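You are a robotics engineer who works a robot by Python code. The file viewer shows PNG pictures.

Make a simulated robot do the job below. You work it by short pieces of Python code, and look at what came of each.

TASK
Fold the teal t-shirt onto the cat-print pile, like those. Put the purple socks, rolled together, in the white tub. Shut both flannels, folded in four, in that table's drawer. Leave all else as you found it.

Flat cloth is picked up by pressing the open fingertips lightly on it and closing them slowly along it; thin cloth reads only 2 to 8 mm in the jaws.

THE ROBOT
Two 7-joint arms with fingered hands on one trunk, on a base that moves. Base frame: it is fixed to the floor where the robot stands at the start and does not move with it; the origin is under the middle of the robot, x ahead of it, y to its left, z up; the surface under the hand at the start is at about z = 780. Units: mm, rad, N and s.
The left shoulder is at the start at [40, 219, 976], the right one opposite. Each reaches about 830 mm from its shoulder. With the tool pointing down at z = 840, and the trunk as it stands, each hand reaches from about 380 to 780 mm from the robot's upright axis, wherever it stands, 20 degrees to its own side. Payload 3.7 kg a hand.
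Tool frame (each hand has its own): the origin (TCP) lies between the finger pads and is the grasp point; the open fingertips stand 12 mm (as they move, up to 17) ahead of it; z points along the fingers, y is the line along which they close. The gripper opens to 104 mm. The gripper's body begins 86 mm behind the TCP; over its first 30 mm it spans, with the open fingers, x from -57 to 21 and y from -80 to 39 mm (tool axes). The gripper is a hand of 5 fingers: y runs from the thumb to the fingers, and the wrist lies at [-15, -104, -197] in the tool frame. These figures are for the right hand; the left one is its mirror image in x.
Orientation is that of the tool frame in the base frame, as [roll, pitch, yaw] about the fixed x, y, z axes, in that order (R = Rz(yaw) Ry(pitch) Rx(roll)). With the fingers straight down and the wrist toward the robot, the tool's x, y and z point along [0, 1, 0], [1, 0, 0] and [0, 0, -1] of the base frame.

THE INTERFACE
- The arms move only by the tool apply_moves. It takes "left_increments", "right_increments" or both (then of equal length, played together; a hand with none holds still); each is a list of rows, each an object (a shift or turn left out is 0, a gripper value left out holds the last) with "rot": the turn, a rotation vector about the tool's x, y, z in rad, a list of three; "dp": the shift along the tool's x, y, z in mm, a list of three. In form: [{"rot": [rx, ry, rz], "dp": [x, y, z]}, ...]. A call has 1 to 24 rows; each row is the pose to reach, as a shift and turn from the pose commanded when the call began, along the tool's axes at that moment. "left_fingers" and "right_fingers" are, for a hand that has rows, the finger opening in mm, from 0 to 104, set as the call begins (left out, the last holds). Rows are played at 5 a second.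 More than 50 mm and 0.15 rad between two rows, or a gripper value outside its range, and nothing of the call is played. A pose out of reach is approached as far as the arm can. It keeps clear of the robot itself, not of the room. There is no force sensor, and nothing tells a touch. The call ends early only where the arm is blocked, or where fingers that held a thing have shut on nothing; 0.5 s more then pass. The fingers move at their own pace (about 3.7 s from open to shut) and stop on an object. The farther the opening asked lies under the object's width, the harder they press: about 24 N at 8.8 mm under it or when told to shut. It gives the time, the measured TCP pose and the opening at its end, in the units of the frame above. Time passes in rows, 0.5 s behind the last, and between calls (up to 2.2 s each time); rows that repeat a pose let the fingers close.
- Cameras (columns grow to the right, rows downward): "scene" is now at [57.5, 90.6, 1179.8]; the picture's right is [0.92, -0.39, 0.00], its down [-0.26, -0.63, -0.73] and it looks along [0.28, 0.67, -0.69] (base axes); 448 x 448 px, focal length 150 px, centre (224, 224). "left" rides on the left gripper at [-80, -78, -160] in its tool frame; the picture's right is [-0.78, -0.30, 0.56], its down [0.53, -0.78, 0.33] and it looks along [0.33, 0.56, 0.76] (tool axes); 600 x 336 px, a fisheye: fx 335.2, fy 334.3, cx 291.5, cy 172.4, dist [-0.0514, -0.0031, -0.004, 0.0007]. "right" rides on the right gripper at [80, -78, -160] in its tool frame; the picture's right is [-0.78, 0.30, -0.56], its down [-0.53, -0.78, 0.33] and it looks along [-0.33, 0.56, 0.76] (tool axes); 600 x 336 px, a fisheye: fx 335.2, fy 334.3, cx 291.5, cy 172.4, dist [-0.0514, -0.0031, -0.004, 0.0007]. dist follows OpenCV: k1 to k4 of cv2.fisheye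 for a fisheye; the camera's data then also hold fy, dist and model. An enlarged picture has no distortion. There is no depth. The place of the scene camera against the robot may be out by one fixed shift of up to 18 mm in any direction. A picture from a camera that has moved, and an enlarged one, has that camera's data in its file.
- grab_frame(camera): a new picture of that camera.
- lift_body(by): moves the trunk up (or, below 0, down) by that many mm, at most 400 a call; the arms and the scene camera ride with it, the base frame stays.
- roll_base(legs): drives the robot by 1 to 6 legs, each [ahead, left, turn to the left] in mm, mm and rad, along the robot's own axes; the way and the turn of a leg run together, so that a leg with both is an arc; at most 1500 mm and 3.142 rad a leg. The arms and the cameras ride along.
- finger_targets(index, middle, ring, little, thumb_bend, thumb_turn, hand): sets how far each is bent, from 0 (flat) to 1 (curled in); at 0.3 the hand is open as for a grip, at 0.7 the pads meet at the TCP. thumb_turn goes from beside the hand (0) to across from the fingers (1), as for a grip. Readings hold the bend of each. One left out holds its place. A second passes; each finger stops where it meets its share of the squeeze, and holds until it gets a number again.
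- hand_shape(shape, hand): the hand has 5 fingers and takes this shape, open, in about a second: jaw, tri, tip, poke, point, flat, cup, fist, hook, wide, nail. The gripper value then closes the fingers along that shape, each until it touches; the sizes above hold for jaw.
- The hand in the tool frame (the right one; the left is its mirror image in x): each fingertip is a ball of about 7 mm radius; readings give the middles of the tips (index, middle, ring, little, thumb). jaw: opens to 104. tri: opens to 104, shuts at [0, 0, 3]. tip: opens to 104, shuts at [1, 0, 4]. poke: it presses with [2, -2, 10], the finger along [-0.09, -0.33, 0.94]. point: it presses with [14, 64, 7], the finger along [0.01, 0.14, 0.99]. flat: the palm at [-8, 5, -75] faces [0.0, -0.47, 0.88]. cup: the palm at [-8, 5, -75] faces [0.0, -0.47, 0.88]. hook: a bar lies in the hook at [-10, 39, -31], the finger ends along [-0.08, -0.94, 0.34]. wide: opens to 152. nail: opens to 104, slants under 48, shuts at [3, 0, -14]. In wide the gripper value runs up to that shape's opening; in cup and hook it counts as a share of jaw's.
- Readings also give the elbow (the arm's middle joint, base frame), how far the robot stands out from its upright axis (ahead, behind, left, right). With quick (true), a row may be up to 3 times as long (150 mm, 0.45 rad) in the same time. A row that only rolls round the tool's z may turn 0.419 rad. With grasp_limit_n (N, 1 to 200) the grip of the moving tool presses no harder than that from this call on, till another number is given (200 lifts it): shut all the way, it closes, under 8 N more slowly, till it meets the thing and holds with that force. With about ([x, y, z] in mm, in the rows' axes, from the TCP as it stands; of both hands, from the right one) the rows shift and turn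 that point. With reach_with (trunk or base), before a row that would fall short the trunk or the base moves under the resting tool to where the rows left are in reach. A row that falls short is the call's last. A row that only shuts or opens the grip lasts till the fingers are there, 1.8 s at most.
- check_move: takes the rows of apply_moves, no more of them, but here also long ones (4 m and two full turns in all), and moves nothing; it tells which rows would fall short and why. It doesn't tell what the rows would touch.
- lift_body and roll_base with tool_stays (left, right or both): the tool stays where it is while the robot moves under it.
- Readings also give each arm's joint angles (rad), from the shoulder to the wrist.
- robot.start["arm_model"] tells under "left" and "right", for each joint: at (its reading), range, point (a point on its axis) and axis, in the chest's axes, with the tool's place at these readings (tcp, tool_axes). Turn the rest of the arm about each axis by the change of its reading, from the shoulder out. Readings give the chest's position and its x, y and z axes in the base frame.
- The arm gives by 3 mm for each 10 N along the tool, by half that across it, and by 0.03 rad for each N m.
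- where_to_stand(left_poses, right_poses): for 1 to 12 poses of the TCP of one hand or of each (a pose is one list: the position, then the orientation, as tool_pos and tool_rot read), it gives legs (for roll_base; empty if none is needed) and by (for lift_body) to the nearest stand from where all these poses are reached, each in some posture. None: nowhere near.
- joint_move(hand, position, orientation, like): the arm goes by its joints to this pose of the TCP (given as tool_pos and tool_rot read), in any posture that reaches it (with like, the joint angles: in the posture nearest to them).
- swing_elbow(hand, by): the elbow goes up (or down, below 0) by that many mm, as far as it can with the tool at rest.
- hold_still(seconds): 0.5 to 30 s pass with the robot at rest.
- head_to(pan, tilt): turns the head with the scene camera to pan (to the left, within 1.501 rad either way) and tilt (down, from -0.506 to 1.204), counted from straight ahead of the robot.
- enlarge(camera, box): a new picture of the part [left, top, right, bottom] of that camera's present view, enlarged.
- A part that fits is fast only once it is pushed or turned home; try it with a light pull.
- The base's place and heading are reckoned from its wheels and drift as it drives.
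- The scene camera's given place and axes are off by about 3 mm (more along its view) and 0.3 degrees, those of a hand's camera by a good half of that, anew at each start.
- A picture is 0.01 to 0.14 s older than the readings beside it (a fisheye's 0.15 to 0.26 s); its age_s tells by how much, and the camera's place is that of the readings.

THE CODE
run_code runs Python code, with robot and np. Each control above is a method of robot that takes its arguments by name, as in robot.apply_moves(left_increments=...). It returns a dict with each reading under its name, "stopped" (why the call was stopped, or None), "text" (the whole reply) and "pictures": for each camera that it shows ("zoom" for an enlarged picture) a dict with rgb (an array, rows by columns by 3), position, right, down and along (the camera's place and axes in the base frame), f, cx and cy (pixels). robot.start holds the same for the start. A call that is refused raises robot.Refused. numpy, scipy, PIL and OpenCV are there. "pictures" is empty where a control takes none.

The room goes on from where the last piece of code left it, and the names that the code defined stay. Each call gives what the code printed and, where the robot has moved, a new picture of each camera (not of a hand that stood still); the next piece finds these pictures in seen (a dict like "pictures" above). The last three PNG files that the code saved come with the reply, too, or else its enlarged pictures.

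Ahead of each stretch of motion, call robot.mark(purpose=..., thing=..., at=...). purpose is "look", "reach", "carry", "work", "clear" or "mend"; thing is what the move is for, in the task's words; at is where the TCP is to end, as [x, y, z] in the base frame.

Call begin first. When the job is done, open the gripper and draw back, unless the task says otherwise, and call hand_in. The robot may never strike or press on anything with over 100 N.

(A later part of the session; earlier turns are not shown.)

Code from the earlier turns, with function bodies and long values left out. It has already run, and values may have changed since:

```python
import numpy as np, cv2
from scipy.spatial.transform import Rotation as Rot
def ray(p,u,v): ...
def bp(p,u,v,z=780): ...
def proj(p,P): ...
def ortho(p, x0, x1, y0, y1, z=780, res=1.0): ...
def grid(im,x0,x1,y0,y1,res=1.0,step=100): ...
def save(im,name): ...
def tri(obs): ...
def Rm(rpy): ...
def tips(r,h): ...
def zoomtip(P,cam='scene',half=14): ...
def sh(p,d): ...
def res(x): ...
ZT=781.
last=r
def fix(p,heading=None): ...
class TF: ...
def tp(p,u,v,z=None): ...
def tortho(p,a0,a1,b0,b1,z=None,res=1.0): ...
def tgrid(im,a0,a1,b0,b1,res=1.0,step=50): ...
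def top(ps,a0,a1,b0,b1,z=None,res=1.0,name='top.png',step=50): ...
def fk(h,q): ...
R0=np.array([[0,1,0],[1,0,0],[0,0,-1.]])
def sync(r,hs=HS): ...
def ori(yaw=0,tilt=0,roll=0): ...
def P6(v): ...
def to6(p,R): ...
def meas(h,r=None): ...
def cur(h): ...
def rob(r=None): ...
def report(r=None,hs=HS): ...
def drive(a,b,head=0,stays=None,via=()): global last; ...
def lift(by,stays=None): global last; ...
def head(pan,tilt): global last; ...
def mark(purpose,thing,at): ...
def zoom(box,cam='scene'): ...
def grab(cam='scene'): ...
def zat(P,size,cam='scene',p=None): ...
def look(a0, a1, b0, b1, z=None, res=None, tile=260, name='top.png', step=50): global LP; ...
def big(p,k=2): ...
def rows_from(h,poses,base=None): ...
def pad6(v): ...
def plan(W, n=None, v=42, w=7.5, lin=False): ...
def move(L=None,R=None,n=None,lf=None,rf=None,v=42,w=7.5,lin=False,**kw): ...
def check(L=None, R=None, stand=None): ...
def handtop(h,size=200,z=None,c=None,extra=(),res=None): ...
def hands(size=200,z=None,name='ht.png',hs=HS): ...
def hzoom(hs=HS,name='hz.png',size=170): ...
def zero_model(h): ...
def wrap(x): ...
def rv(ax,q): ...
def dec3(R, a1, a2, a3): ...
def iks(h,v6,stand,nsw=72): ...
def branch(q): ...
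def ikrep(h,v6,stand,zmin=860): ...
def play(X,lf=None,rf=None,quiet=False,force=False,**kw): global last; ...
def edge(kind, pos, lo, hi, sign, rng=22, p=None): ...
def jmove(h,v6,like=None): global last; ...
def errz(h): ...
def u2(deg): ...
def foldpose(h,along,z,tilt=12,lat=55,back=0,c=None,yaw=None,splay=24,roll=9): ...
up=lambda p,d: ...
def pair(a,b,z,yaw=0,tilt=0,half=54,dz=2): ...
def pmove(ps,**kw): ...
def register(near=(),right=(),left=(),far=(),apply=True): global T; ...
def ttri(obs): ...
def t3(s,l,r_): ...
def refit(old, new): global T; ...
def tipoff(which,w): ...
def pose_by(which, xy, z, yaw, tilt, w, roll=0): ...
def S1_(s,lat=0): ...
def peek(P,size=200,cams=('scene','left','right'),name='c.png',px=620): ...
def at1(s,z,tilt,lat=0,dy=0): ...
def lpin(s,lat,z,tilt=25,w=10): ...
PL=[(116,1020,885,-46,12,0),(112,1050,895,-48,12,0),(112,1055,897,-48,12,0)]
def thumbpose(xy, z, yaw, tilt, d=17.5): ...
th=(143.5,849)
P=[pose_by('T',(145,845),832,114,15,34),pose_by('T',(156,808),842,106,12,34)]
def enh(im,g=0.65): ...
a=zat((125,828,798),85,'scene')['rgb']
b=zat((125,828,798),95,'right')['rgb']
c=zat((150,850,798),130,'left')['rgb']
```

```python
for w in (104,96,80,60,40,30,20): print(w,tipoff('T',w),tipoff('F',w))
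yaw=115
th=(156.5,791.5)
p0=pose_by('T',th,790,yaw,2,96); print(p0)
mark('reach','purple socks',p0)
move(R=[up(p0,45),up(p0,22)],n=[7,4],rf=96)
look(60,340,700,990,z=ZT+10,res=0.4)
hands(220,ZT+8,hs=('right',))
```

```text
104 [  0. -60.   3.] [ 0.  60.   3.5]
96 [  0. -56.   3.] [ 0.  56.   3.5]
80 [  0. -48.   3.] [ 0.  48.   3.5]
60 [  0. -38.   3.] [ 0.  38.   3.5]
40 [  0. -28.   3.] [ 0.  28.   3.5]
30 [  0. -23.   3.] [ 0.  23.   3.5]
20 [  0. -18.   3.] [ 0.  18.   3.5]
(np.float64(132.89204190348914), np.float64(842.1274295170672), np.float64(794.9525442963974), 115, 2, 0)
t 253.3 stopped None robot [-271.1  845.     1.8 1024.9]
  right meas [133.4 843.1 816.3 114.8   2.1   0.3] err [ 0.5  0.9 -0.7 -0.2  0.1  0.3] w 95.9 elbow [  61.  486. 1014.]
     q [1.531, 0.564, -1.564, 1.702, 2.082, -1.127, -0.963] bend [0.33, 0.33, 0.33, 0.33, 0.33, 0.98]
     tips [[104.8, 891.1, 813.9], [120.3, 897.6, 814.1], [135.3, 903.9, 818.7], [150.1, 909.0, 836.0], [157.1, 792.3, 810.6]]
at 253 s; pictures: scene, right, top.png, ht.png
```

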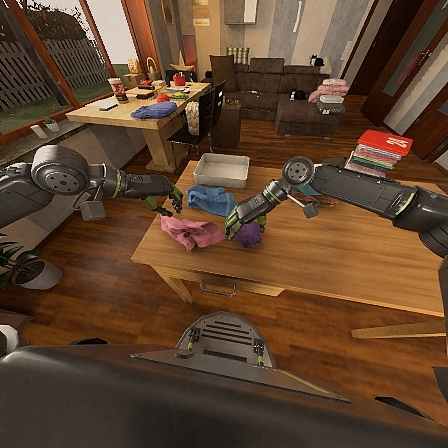

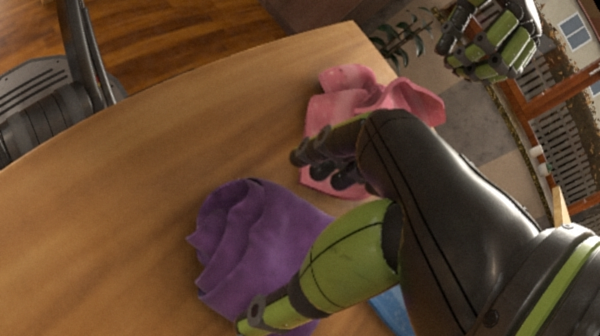

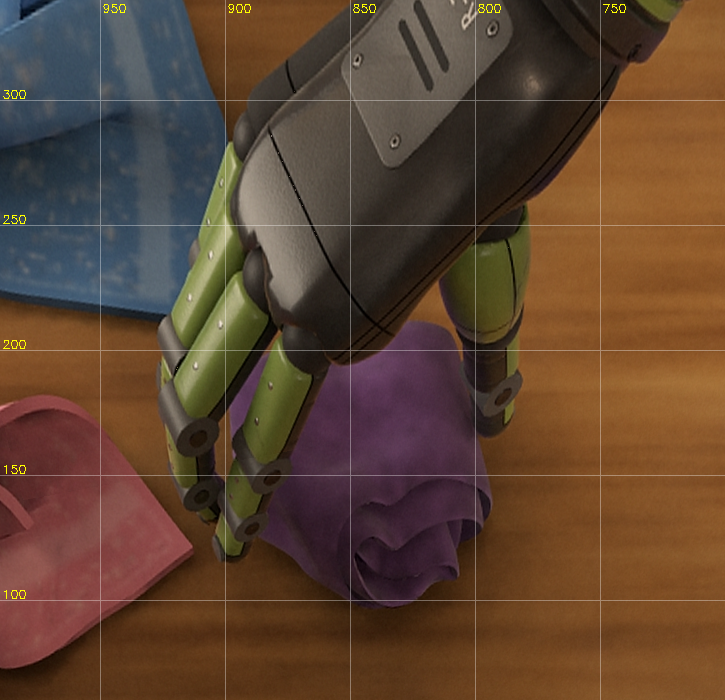

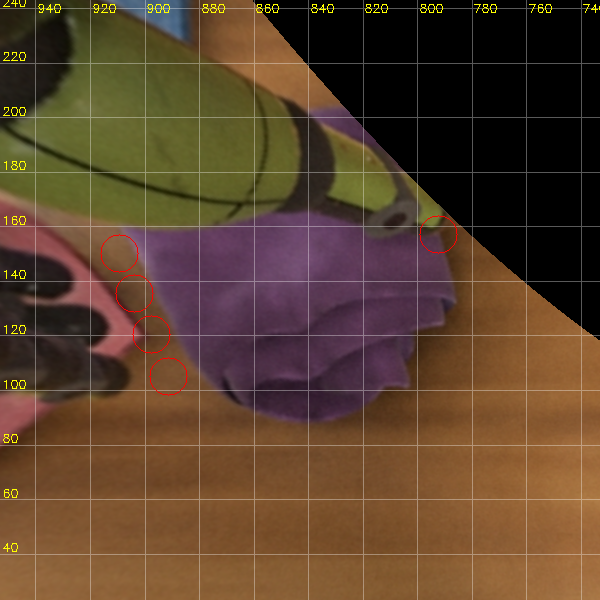

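```python
th=(160,782.5)
p0=pose_by('T',th,790,yaw,1,104)
mark('reach','purple socks',p0)
move(R=[up(p0,14),p0],n=[2,2],rf=104,quiet=True)
ws=np.linspace(104,52,10)[1:]
P=[pose_by('T',(160-0.42*k,782.5+0.9*k),791+min(k,3),yaw,1,w) for w,k in zip(ws,np.linspace(2,8,9))]
move(R=P,n=[1]*len(P),rf=52,lin=True)
peek((150,825,800),160,px=660)
```

```text
t 257.0 stopped None robot [-271.1  845.     1.8 1024.9]
  right meas [143.  821.3 797.3 114.9   1.    0.1] err [ 0.7  0.9 -0.3 -0.1  0.   0.1] w 33.6 elbow [  54.  475. 1004.]
     q [1.492, 0.602, -1.566, 1.684, 2.056, -1.147, -1.019] bend [0.59, 0.57, 0.62, 0.62, 0.57, 1.0]
     tips [[128.4, 838.9, 793.8], [143.0, 848.3, 793.5], [159.6, 849.0, 796.5], [174.3, 857.2, 809.5], [153.6, 798.4, 794.8]]
at 258 s; pictures: scene, right, c.png
```

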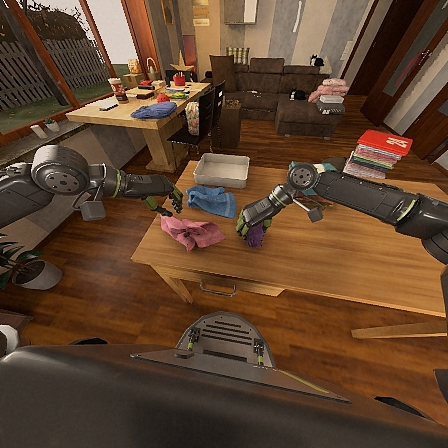

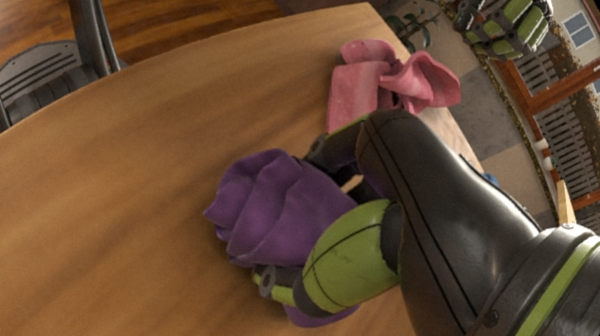

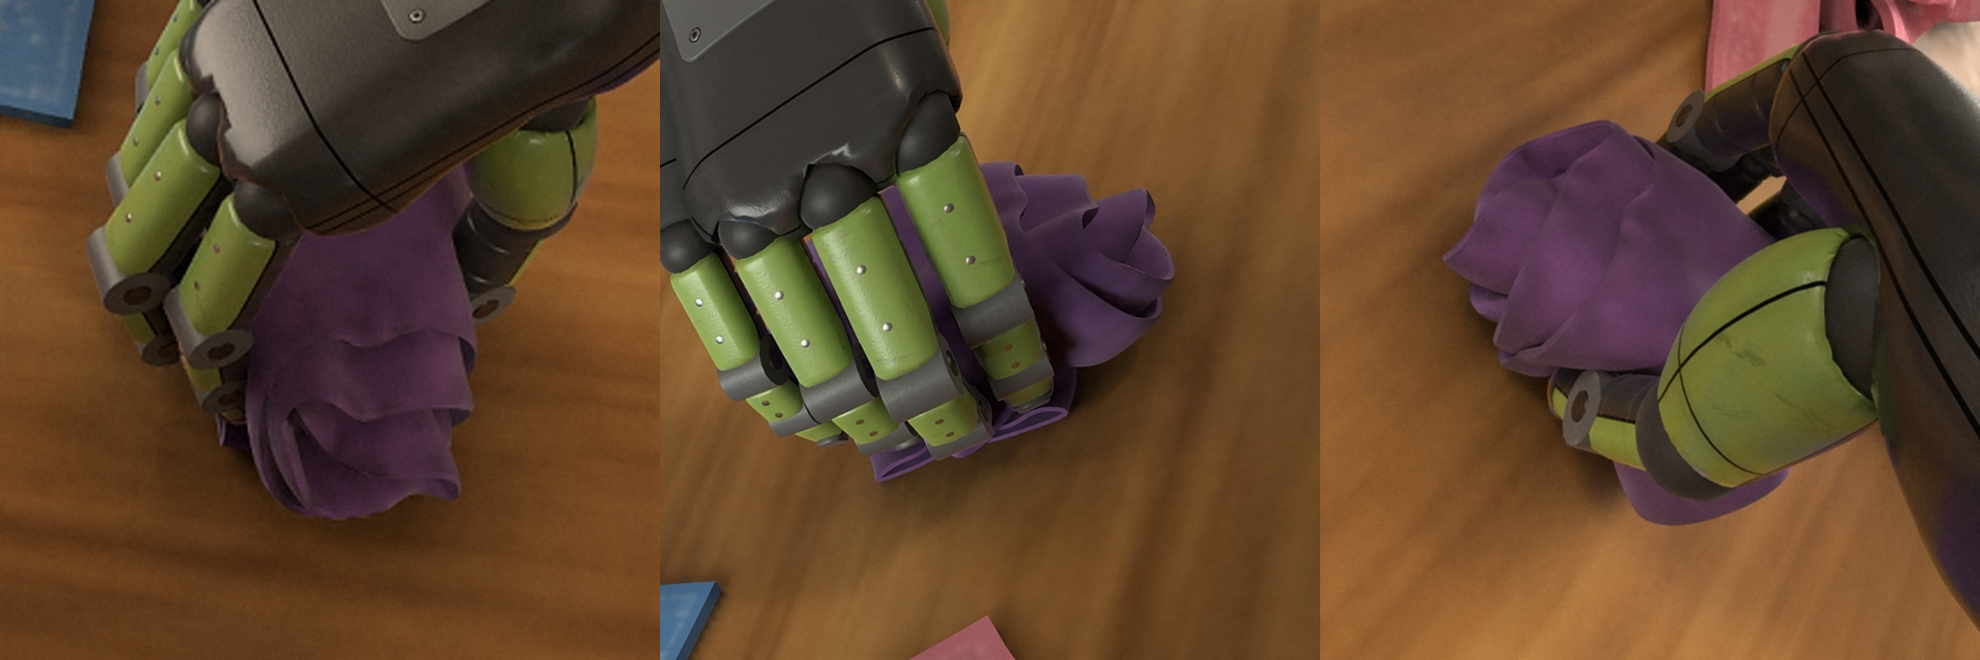

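```python
c=cur('right'); print(c)
mark('carry','purple socks',(160,825,860))
move(R=[(143,820,797.5,115,1,0)],n=[2],rf=24,grasp_limit_n=200,quiet=True)
move(R=[(144,820,815,114,1,0),(165,822,865,104,2,0)],n=[2,3])
peek((165,822,865),170,px=660)
look(350,640,820,1170,z=850,res=0.45)
```

```text
[142.29529469 820.46231981 797.5929249  115.           1.           0.        ]
t 260.5 stopped None robot [-271.1  845.     1.8 1022.8]
  right meas [165.5 823.1 864.4 104.1   1.9   0.3] err [ 0.5  1.1 -0.6  0.1 -0.1  0.3] w 16.6 elbow [  52.  470. 1037.]
     q [1.62, 0.621, -1.524, 1.669, 2.1, -1.15, -0.822] bend [0.64, 0.63, 0.69, 0.69, 0.64, 1.0]
     tips [[156.8, 835.3, 861.4], [172.4, 841.2, 862.0], [189.3, 838.9, 864.3], [205.0, 843.8, 876.2], [170.1, 805.2, 860.6]]
at 262 s; pictures: scene, right, c.png, top.png
```

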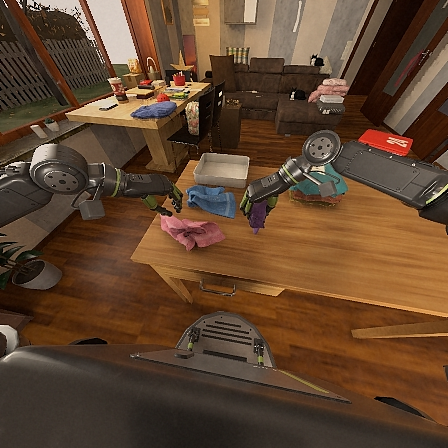

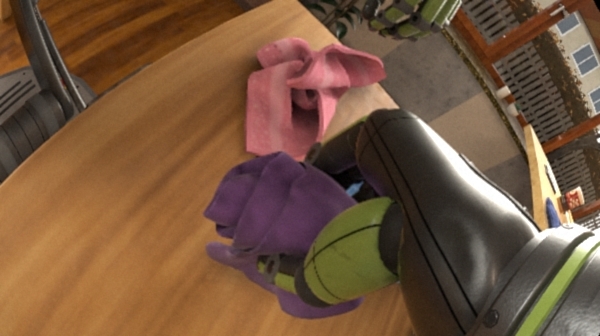

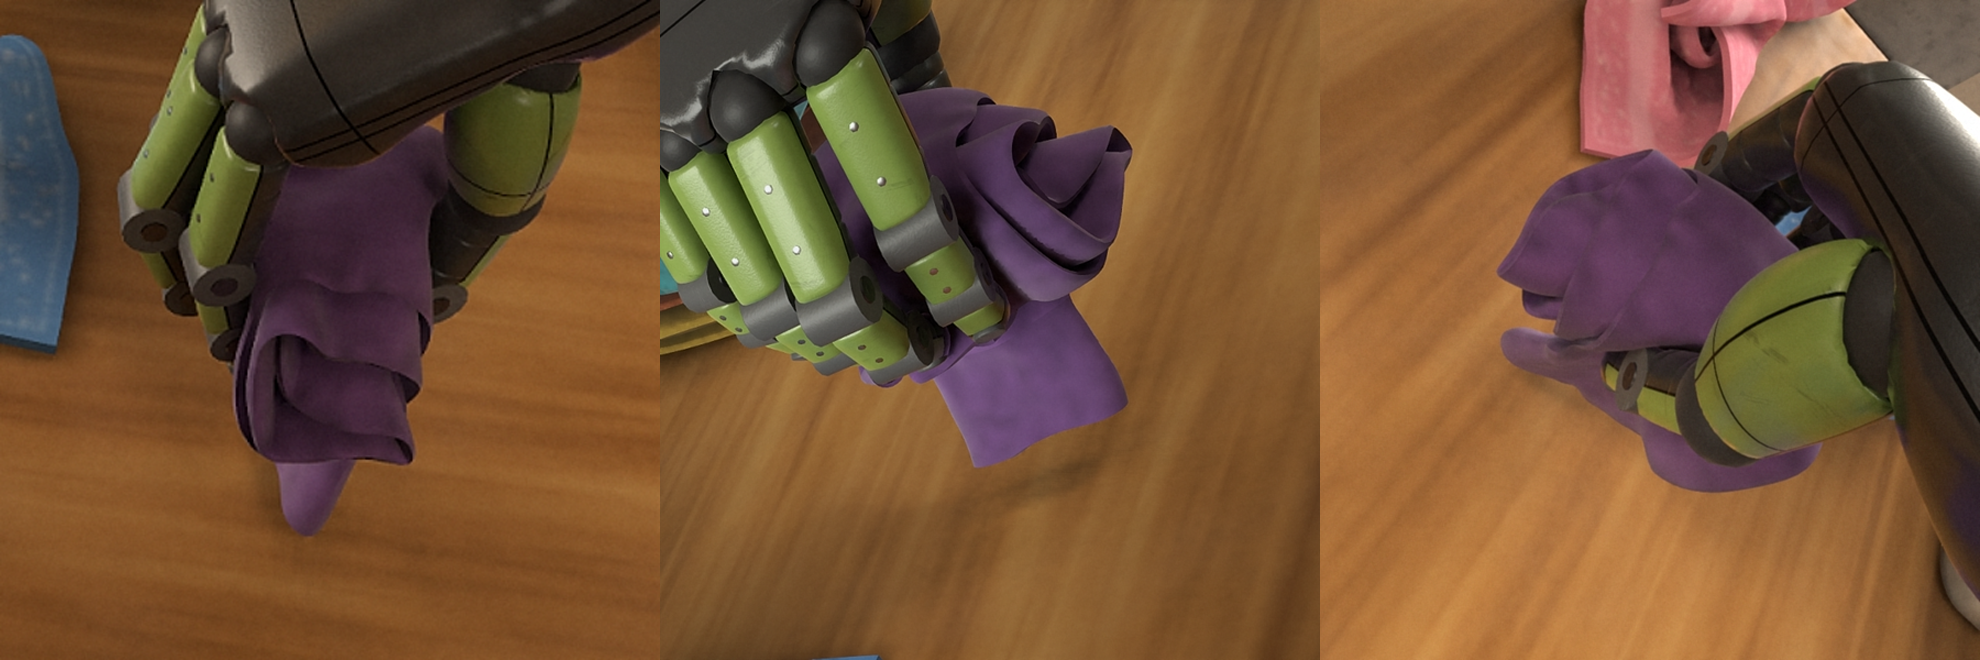

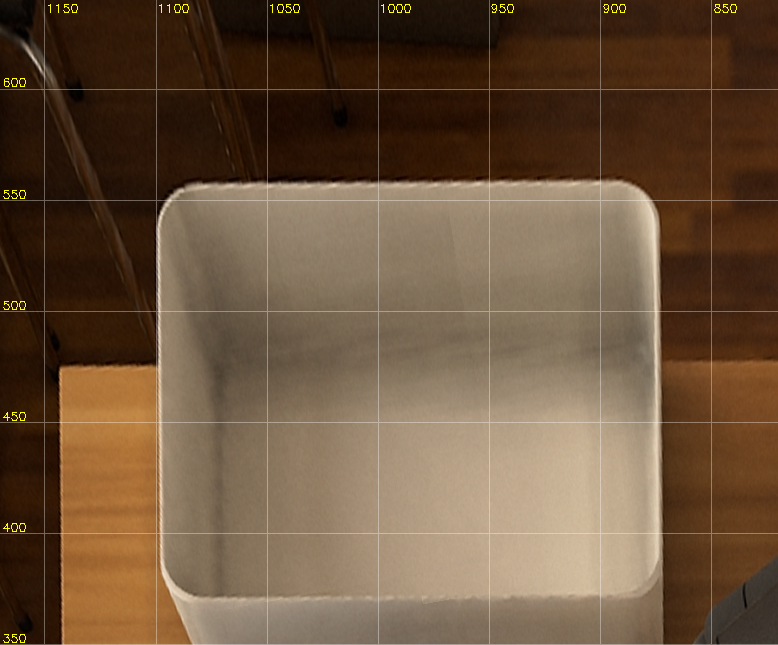

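```python
print({k:v for k,v in last.items() if k not in('pictures','text')})
for st in ((-200,900,8,1025),(-215,890,15,1025),(-230,880,20,1025)):
    print(st)
    for p in ((470,960,900,45,0,0),(490,975,802,42,0,0),(490,975,802,42,15,0)):
        ikrep('right',p,st)
```

```text
{'stopped': None, 'time_s': 260.5, 'left_tool_pos': [245.5, 850.5, 896.2], 'left_tool_rot': [2.927, 0.002, 1.106], 'left_gripper_width': 8.5, 'left_shape': 'jaw', 'left_bend': [0.66, 0.66, 0.66, 0.66, 0.67, 1.0], 'left_fingertips': [[-6.4, 11.7, 3.8], [10.6, 12.3, 3.8], [27.3, 12.3, 0.1], [42.8, 14.4, -12.4], [0.1, -12.9, 2.8]], 'left_joint angles': [1.155, 1.382, -0.941, 2.306, 1.621, -0.927, 0.054], 'left_elbow': [-136.0, 1049.1, 1004.1], 'right_tool_pos': [378.6, 652.5, 864.4], 'right_tool_rot': [3.108, -0.005, -2.527], 'right_gripper_width': 16.6, 'right_shape': 'jaw', 'right_bend': [0.64, 0.63, 0.69, 0.69, 0.64, 1.0], 'right_fingertips': [[5.4, 13.9, 3.5], [-11.1, 15.8, 2.9], [-26.9, 9.5, 0.3], [-43.3, 10.9, -11.7], [-0.1, -18.6, 3.2]], 'right_joint angles': [1.62, 0.621, -1.524, 1.669, 2.1, -1.15, -0.822], 'right_elbow': [399.9, 282.0, 1037.1], "right joints allow a turn about the tool's z of": [4.014, -2.269], 'trunk travel left (down, up)': [-262.0, 209.0], 'robot x, y, heading': [-36.7, 516.0, 0.399], 'stands out': [530.0, 420.0, 600.0, 460.0], 'chest position': [-35.0, 520.3, 1022.8], 'chest axes': [[0.9214, 0.3886, -0.0011], [-0.3886, 0.9214, -0.0008], [0.0007, 0.0012, 1.0]], 'head pan, tilt': [0.152, 0.899]}
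(-200, 900, 8, 1025)
right [470, 960, 900, 45, 0, 0] D=573  | N+ m=0.15 q=[1.3, -0.1, -0.3, 0.8, -2.7, 1.5, 2.9] | N- m=0.61 q=[1.7, 0.2, -1.6, 0.8, 1.7, -1.0, -0.0]
right [490, 975, 802, 42, 0, 0] D=590  | N+ m=0.15 q=[1.2, -0.1, -0.3, 0.7, -2.7, 1.2, 2.9] | N- m=0.50 q=[1.5, 0.1, -1.6, 0.7, 1.6, -0.9, -0.0]
right [490, 975, 802, 42, 15, 0] D=549  | N+ m=0.16 q=[1.6, 0.3, -1.9, 1.0, -1.6, 0.4, -2.8] | N- m=0.71 q=[1.5, 0.3, -1.6, 1.0, 1.3, -0.6, 0.2]
(-215, 890, 15, 1025)
right [470, 960, 900, 45, 0, 0] D=563  | N+ m=0.13 q=[1.3, 0.0, -0.2, 0.9, -2.7, 1.5, 2.9] | N- m=0.76 q=[1.7, 0.4, -1.6, 0.9, 1.6, -1.0, 0.1]
right [490, 975, 802, 42, 0, 0] D=580  | N+ m=0.11 q=[1.2, 0.0, -0.3, 0.8, -2.7, 1.3, 2.9] | N- m=0.67 q=[1.5, 0.3, -1.6, 0.8, 1.5, -0.9, 0.0]
right [490, 975, 802, 42, 15, 0] D=539  | N+ m=0.28 q=[1.7, 0.4, -2.1, 1.1, -1.6, 0.3, -2.7] | N- m=0.86 q=[1.4, 0.5, -1.5, 1.1, 1.2, -0.6, 0.3]
(-230, 880, 20, 1025)
right [470, 960, 900, 45, 0, 0] D=561  | N+ m=0.13 q=[1.3, 0.1, -0.2, 0.9, -2.7, 1.6, 2.9] | N- m=0.85 q=[1.7, 0.5, -1.6, 0.9, 1.6, -1.0, 0.1]
right [490, 975, 802, 42, 0, 0] D=578  | N+ m=0.12 q=[1.8, -0.3, 2.4, 0.8, 1.4, 0.8, 2.2] | N- m=0.76 q=[1.5, 0.4, -1.6, 0.8, 1.5, -0.9, 0.1]
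right [490, 975, 802, 42, 15, 0] D=537  | N+ m=0.31 q=[1.8, 0.5, -2.2, 1.1, -1.6, 0.3, -2.7] | N- m=0.95 q=[1.5, 0.6, -1.6, 1.1, 1.2, -0.6, 0.3]
at 262 s; pictures: none, as the robot has not moved
```

```python
mark('carry','purple socks',(484,968,802))
move(R=[(200,815,900,88,2,0),(262,798,918,58,2,0)],n=[3,4],quiet=True)
drive(-222,885,17)
report(('right',))
```

```text
Traceback (most recent call last):
  File "code105", line 4, in <module>
    report(('right',))
    ~~~~~~^^^^^^^^^^^^
  File "code9", line 23, in report
    print('t',r['time_s'],'stopped',r['stopped'],'robot',rob(r).round(1))
              ~^^^^^^^^^^
TypeError: tuple indices must be integers or slices, not str
at 266 s; pictures: scene, right, left
```

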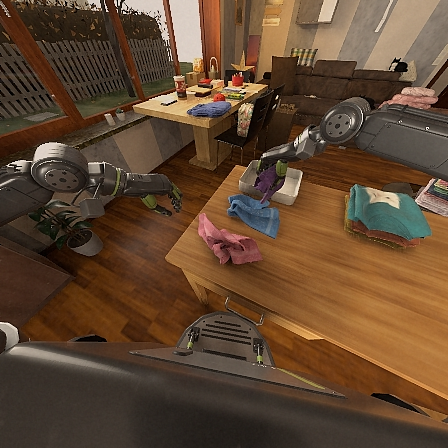

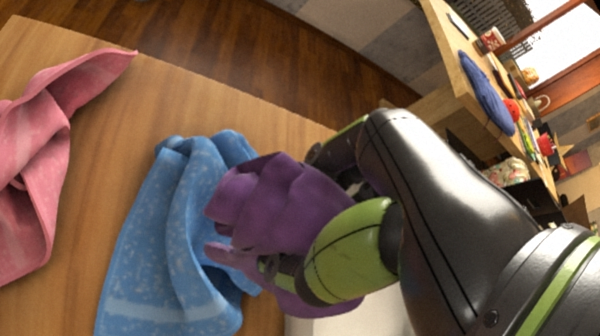

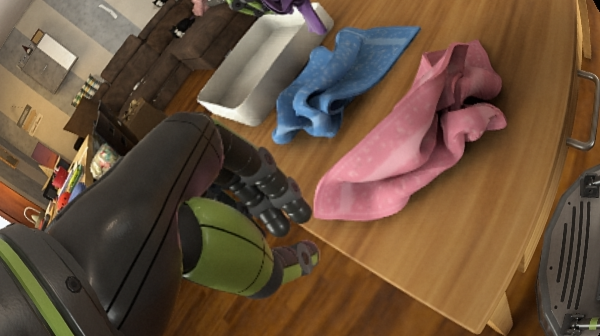

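```python
look(330,640,820,1210,z=ZT+2,res=0.5)
p=grab(); save(cv2.resize(p['rgb'],(1000,1000),interpolation=cv2.INTER_CUBIC),'sc.png')
```

```text
at 267 s; pictures: top.png, sc.png
```

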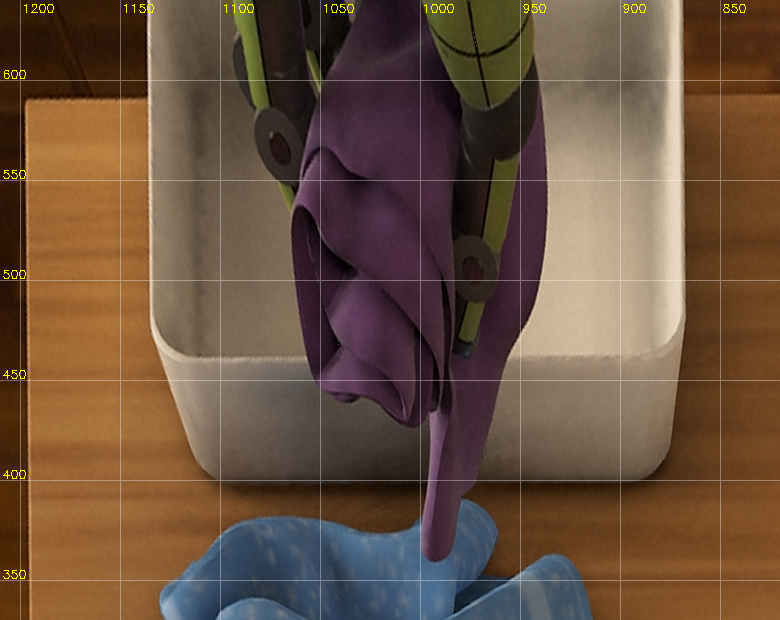

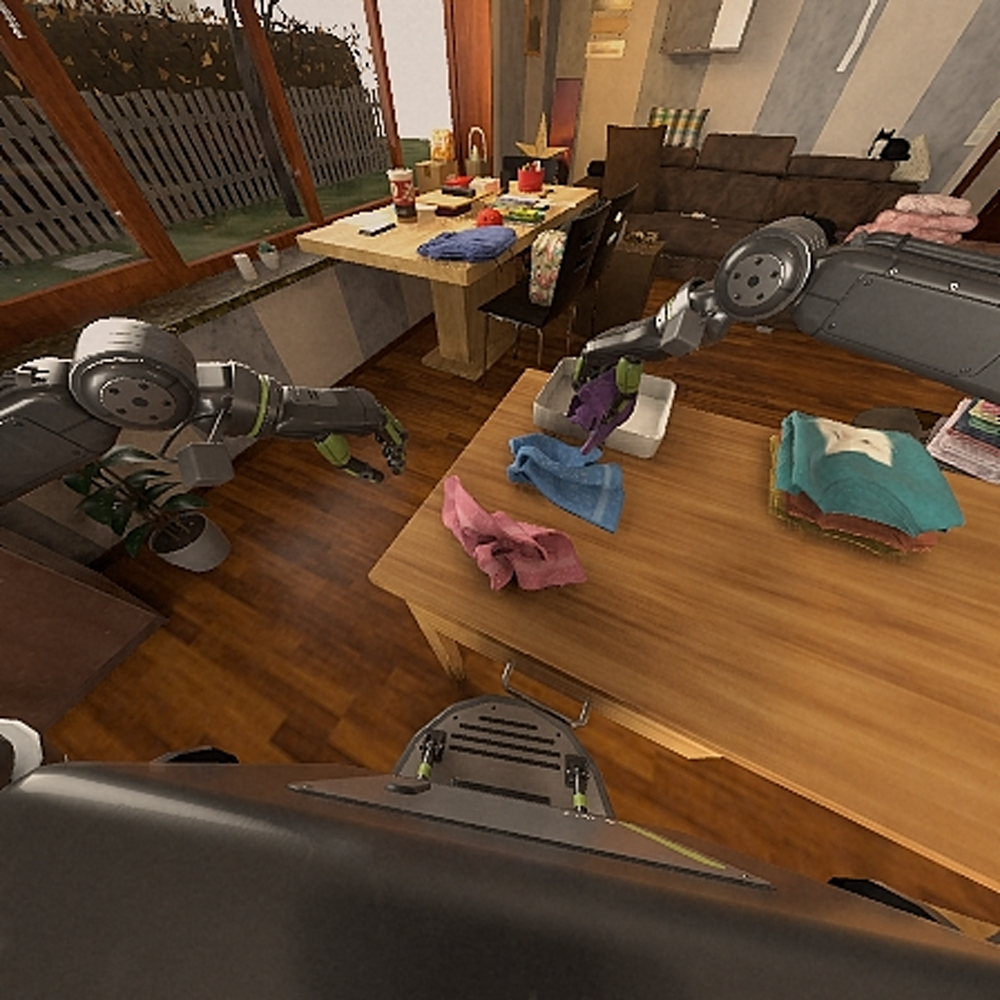

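```python
report(hs=('right',))
P=[(400,965,916,54,2,0),(455,955,895,45,2,0),(461,955,848,43,2,0),(478,970,822,42,1,0),(488,979,806,42,0,0)]
mark('carry','purple socks',P[-1])
move(R=P,n=[3,3,3,2,2])
peek((488,979,805),200,cams=('scene','right'),px=800)
```

```text
t 266.0 stopped None robot [-219.5  887.7   17.2 1024. ]
  right meas [306.7 977.6 917.4  73.2   2.   -0.2] err [0. 0. 0. 0. 0. 0.] w 16.6 elbow [ 178.  593. 1096.]
     q [1.854, 0.648, -1.695, 1.618, 1.81, -0.929, -0.026] bend [0.65, 0.64, 0.69, 0.69, 0.64, 1.0]
     tips [[305.6, 992.6, 914.4], [322.0, 989.6, 915.1], [335.2, 978.9, 917.5], [351.2, 975.1, 929.7], [301.5, 959.9, 913.5]]
t 270.0 stopped None robot [-219.4  887.8   17.2 1023.5]
  right meas [487.6 978.9 806.1  41.9   0.    0. ] err [-0.4 -0.1  0.1 -0.1  0.   0. ] w 16.3 elbow [ 200.  703. 1034.]
     q [1.618, 0.311, -1.782, 0.824, 1.686, -0.812, 0.086] bend [0.65, 0.64, 0.69, 0.69, 0.64, 1.0]
     tips [[494.3, 992.2, 802.6], [506.8, 981.2, 803.2], [512.6, 965.2, 805.8], [524.6, 953.9, 817.8], [473.8, 966.4, 802.9]]
at 270 s; pictures: scene, right, c.png
```

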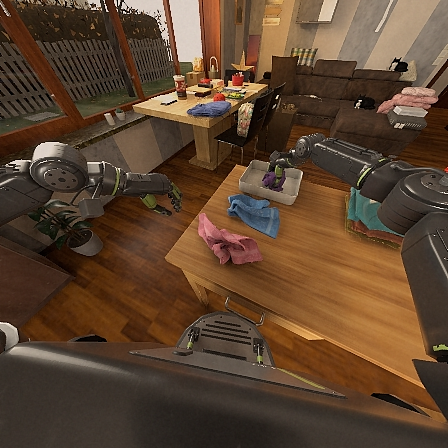

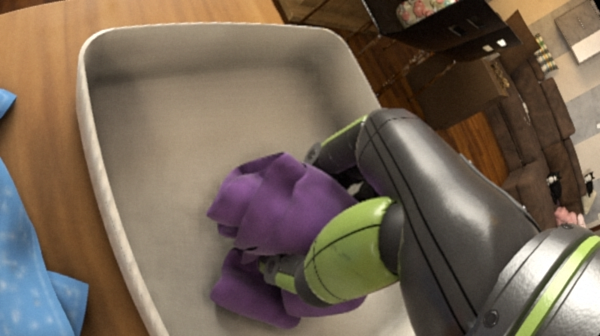

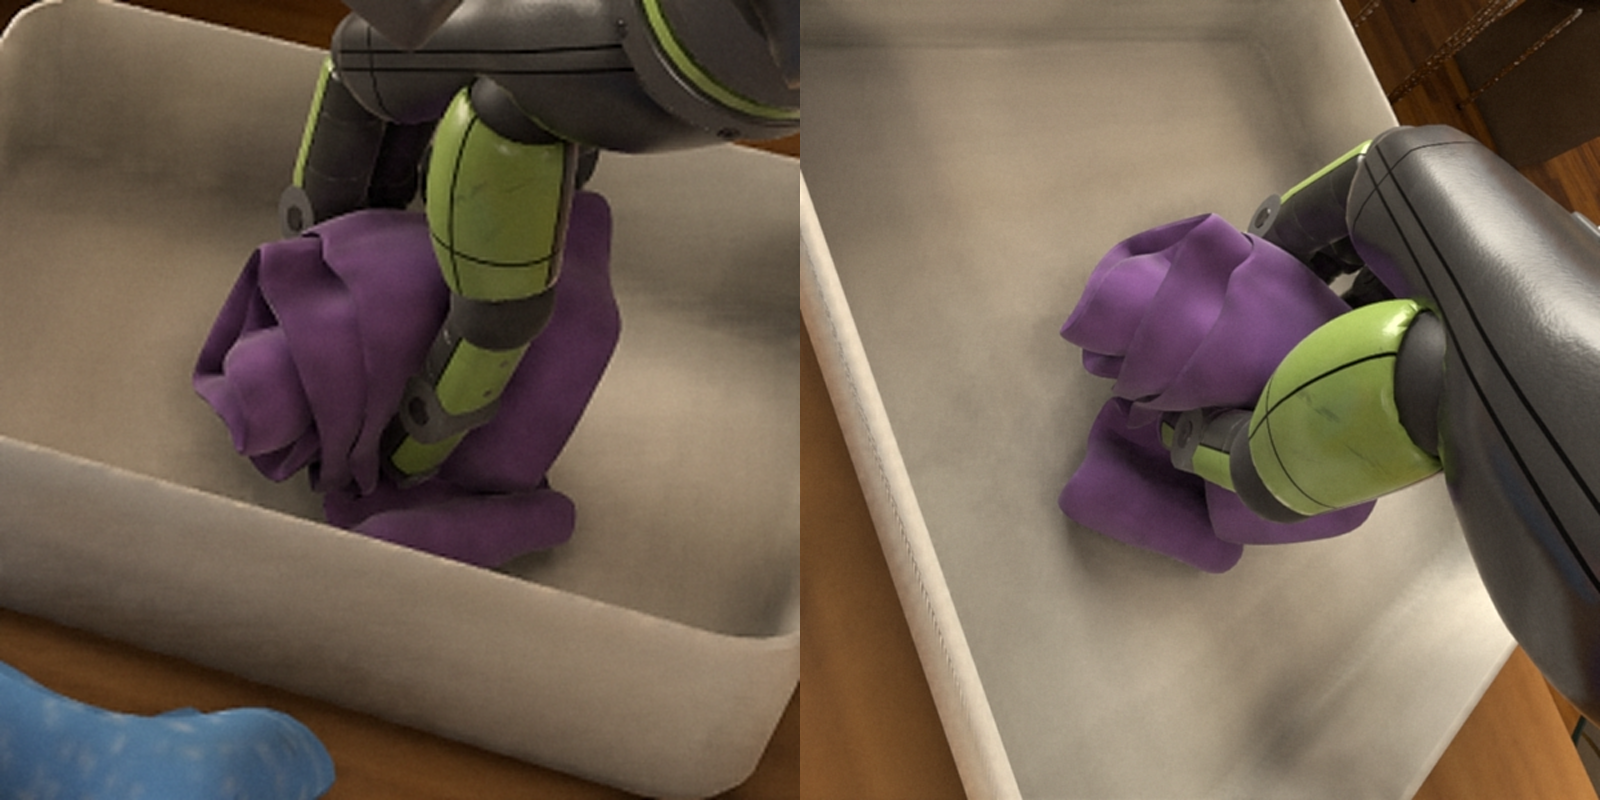

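```python
yaw=42
f0=np.array([488,979])+16*u2(yaw)
ws=np.linspace(20,70,10)
P=[pose_by('F',f0+u2(yaw)*k,800.5,yaw,t,w) for w,k,t in zip(ws,np.linspace(-2,8,10),np.linspace(-1,-3,10))]
mark('carry','purple socks',P[0])
move(R=[(487,978,802.5,42,0,0)],n=[1],quiet=True)
mark('clear','purple socks',P[-1])
move(R=P,n=[1]*len(P),rf=70,lin=True)
peek((480,972,805),200,cams=('scene','right'),px=800)
```

```text
t 273.6 stopped None robot [-219.4  887.8   17.2 1023.5]
  right meas [473.4 966.1 806.4  41.9  -2.9   0.1] err [-0.6 -0.3  0.2 -0.1  0.1  0.1] w 69.2 elbow [ 200.  689. 1040.]
     q [1.637, 0.353, -1.791, 0.901, 1.676, -0.862, 0.122] bend [0.43, 0.43, 0.43, 0.44, 0.44, 0.99]
     tips [[500.4, 999.8, 800.5], [511.9, 985.9, 800.4], [522.5, 974.1, 803.0], [533.9, 964.7, 817.0], [441.9, 937.3, 806.3]]
at 274 s; pictures: scene, right, c.png
```

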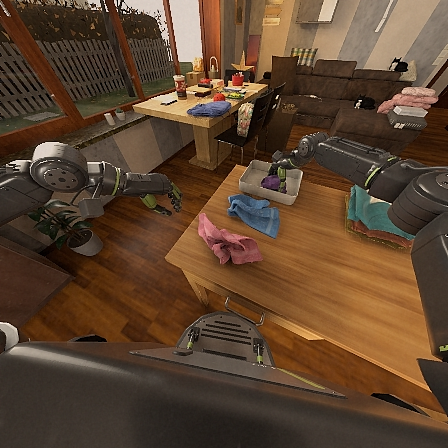

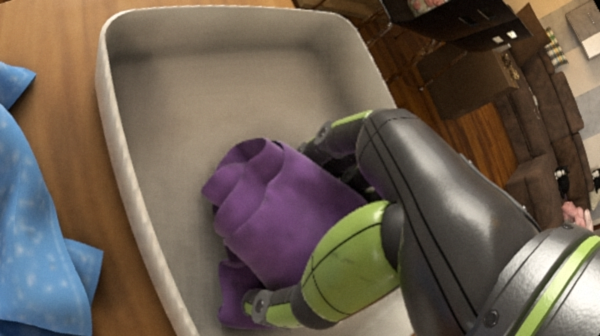

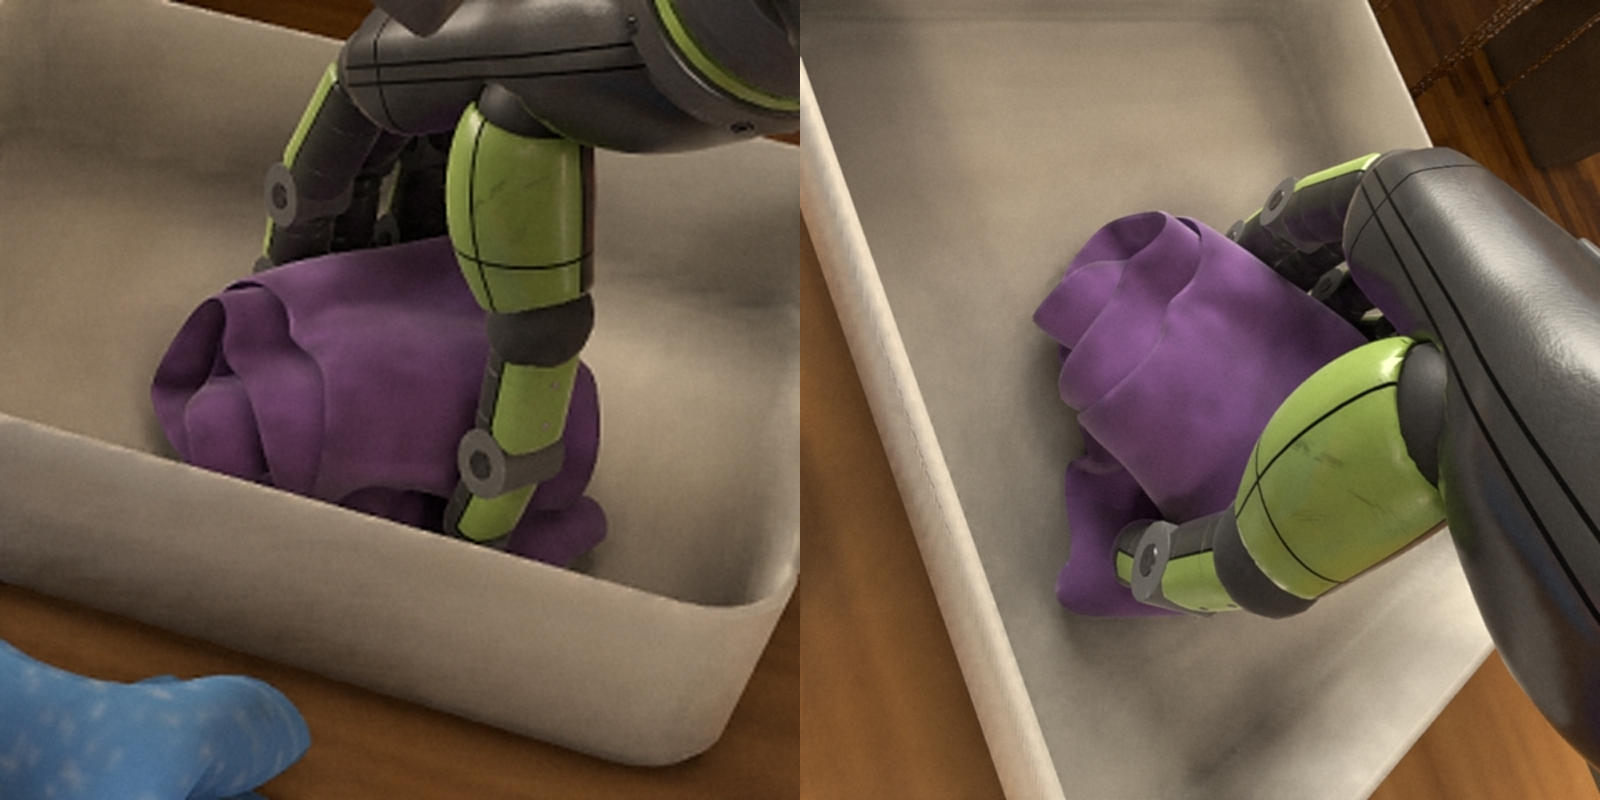

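```python
P=[(476,968,830,42,-2,0),(478,962,885,42,0,0),(480,950,915,42,0,0)]
mark('clear','purple socks',P[-1])
move(R=P,n=[2,2,2])
peek((470,962,800),200,cams=('scene','right','left'),px=660)
```

```text
t 275.4 stopped None robot [-219.4  887.8   17.2 1024.9]
  right meas [480.1 948.8 915.3  41.8  -0.1   0.2] err [ 0.1 -1.2  0.3 -0.2 -0.1  0.2] w 69.2 elbow [ 194.  671. 1089.]
     q [1.796, 0.403, -1.73, 0.916, 1.73, -0.998, 0.08] bend [0.43, 0.43, 0.43, 0.44, 0.44, 0.99]
     tips [[507.3, 982.6, 911.5], [518.7, 968.7, 911.3], [529.2, 956.8, 913.9], [540.1, 946.9, 928.0], [448.5, 920.0, 913.1]]
at 276 s; pictures: scene, right, c.png
```

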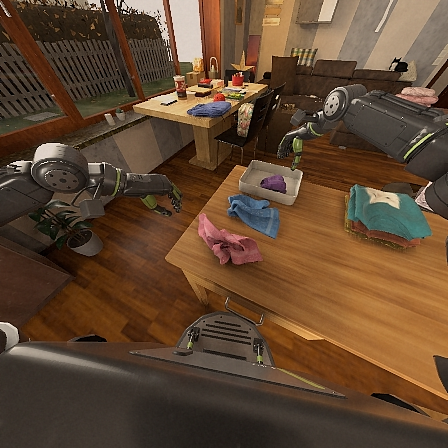

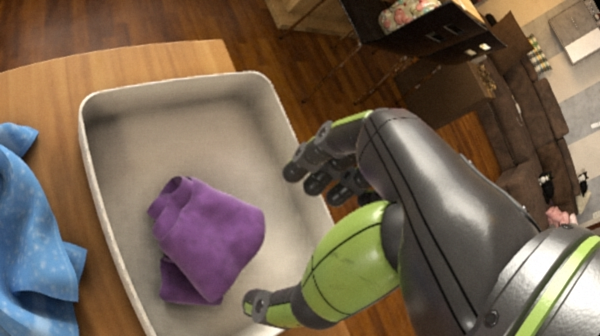

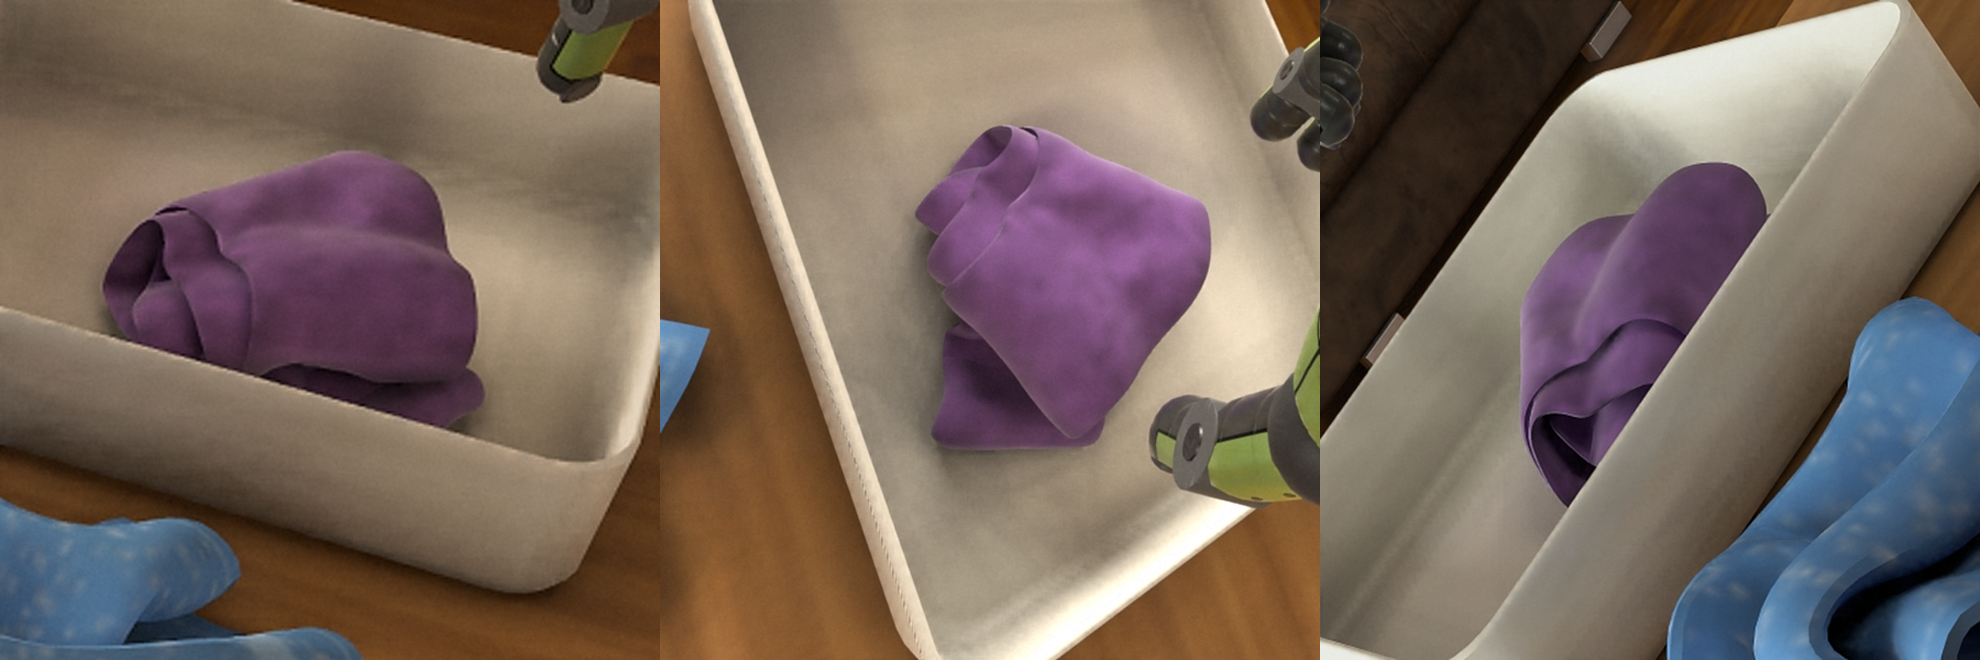

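```python
pz=zat((470,962,800),220,'right')
top([pz],390,570,870,1050,z=800,res=0.25,name='s1.png',step=25)
look(20,420,860,1220,z=ZT+8,res=0.4)
a=zat((140,1050,795),360,'left')['rgb']; b=zat((300,1010,795),330,'left')['rgb']
save(np.hstack([cv2.resize(a,(950,950)),cv2.resize(b,(950,950))]),'s2.png')
```

```text
at 276 s; pictures: s1.png, top.png, s2.png
```

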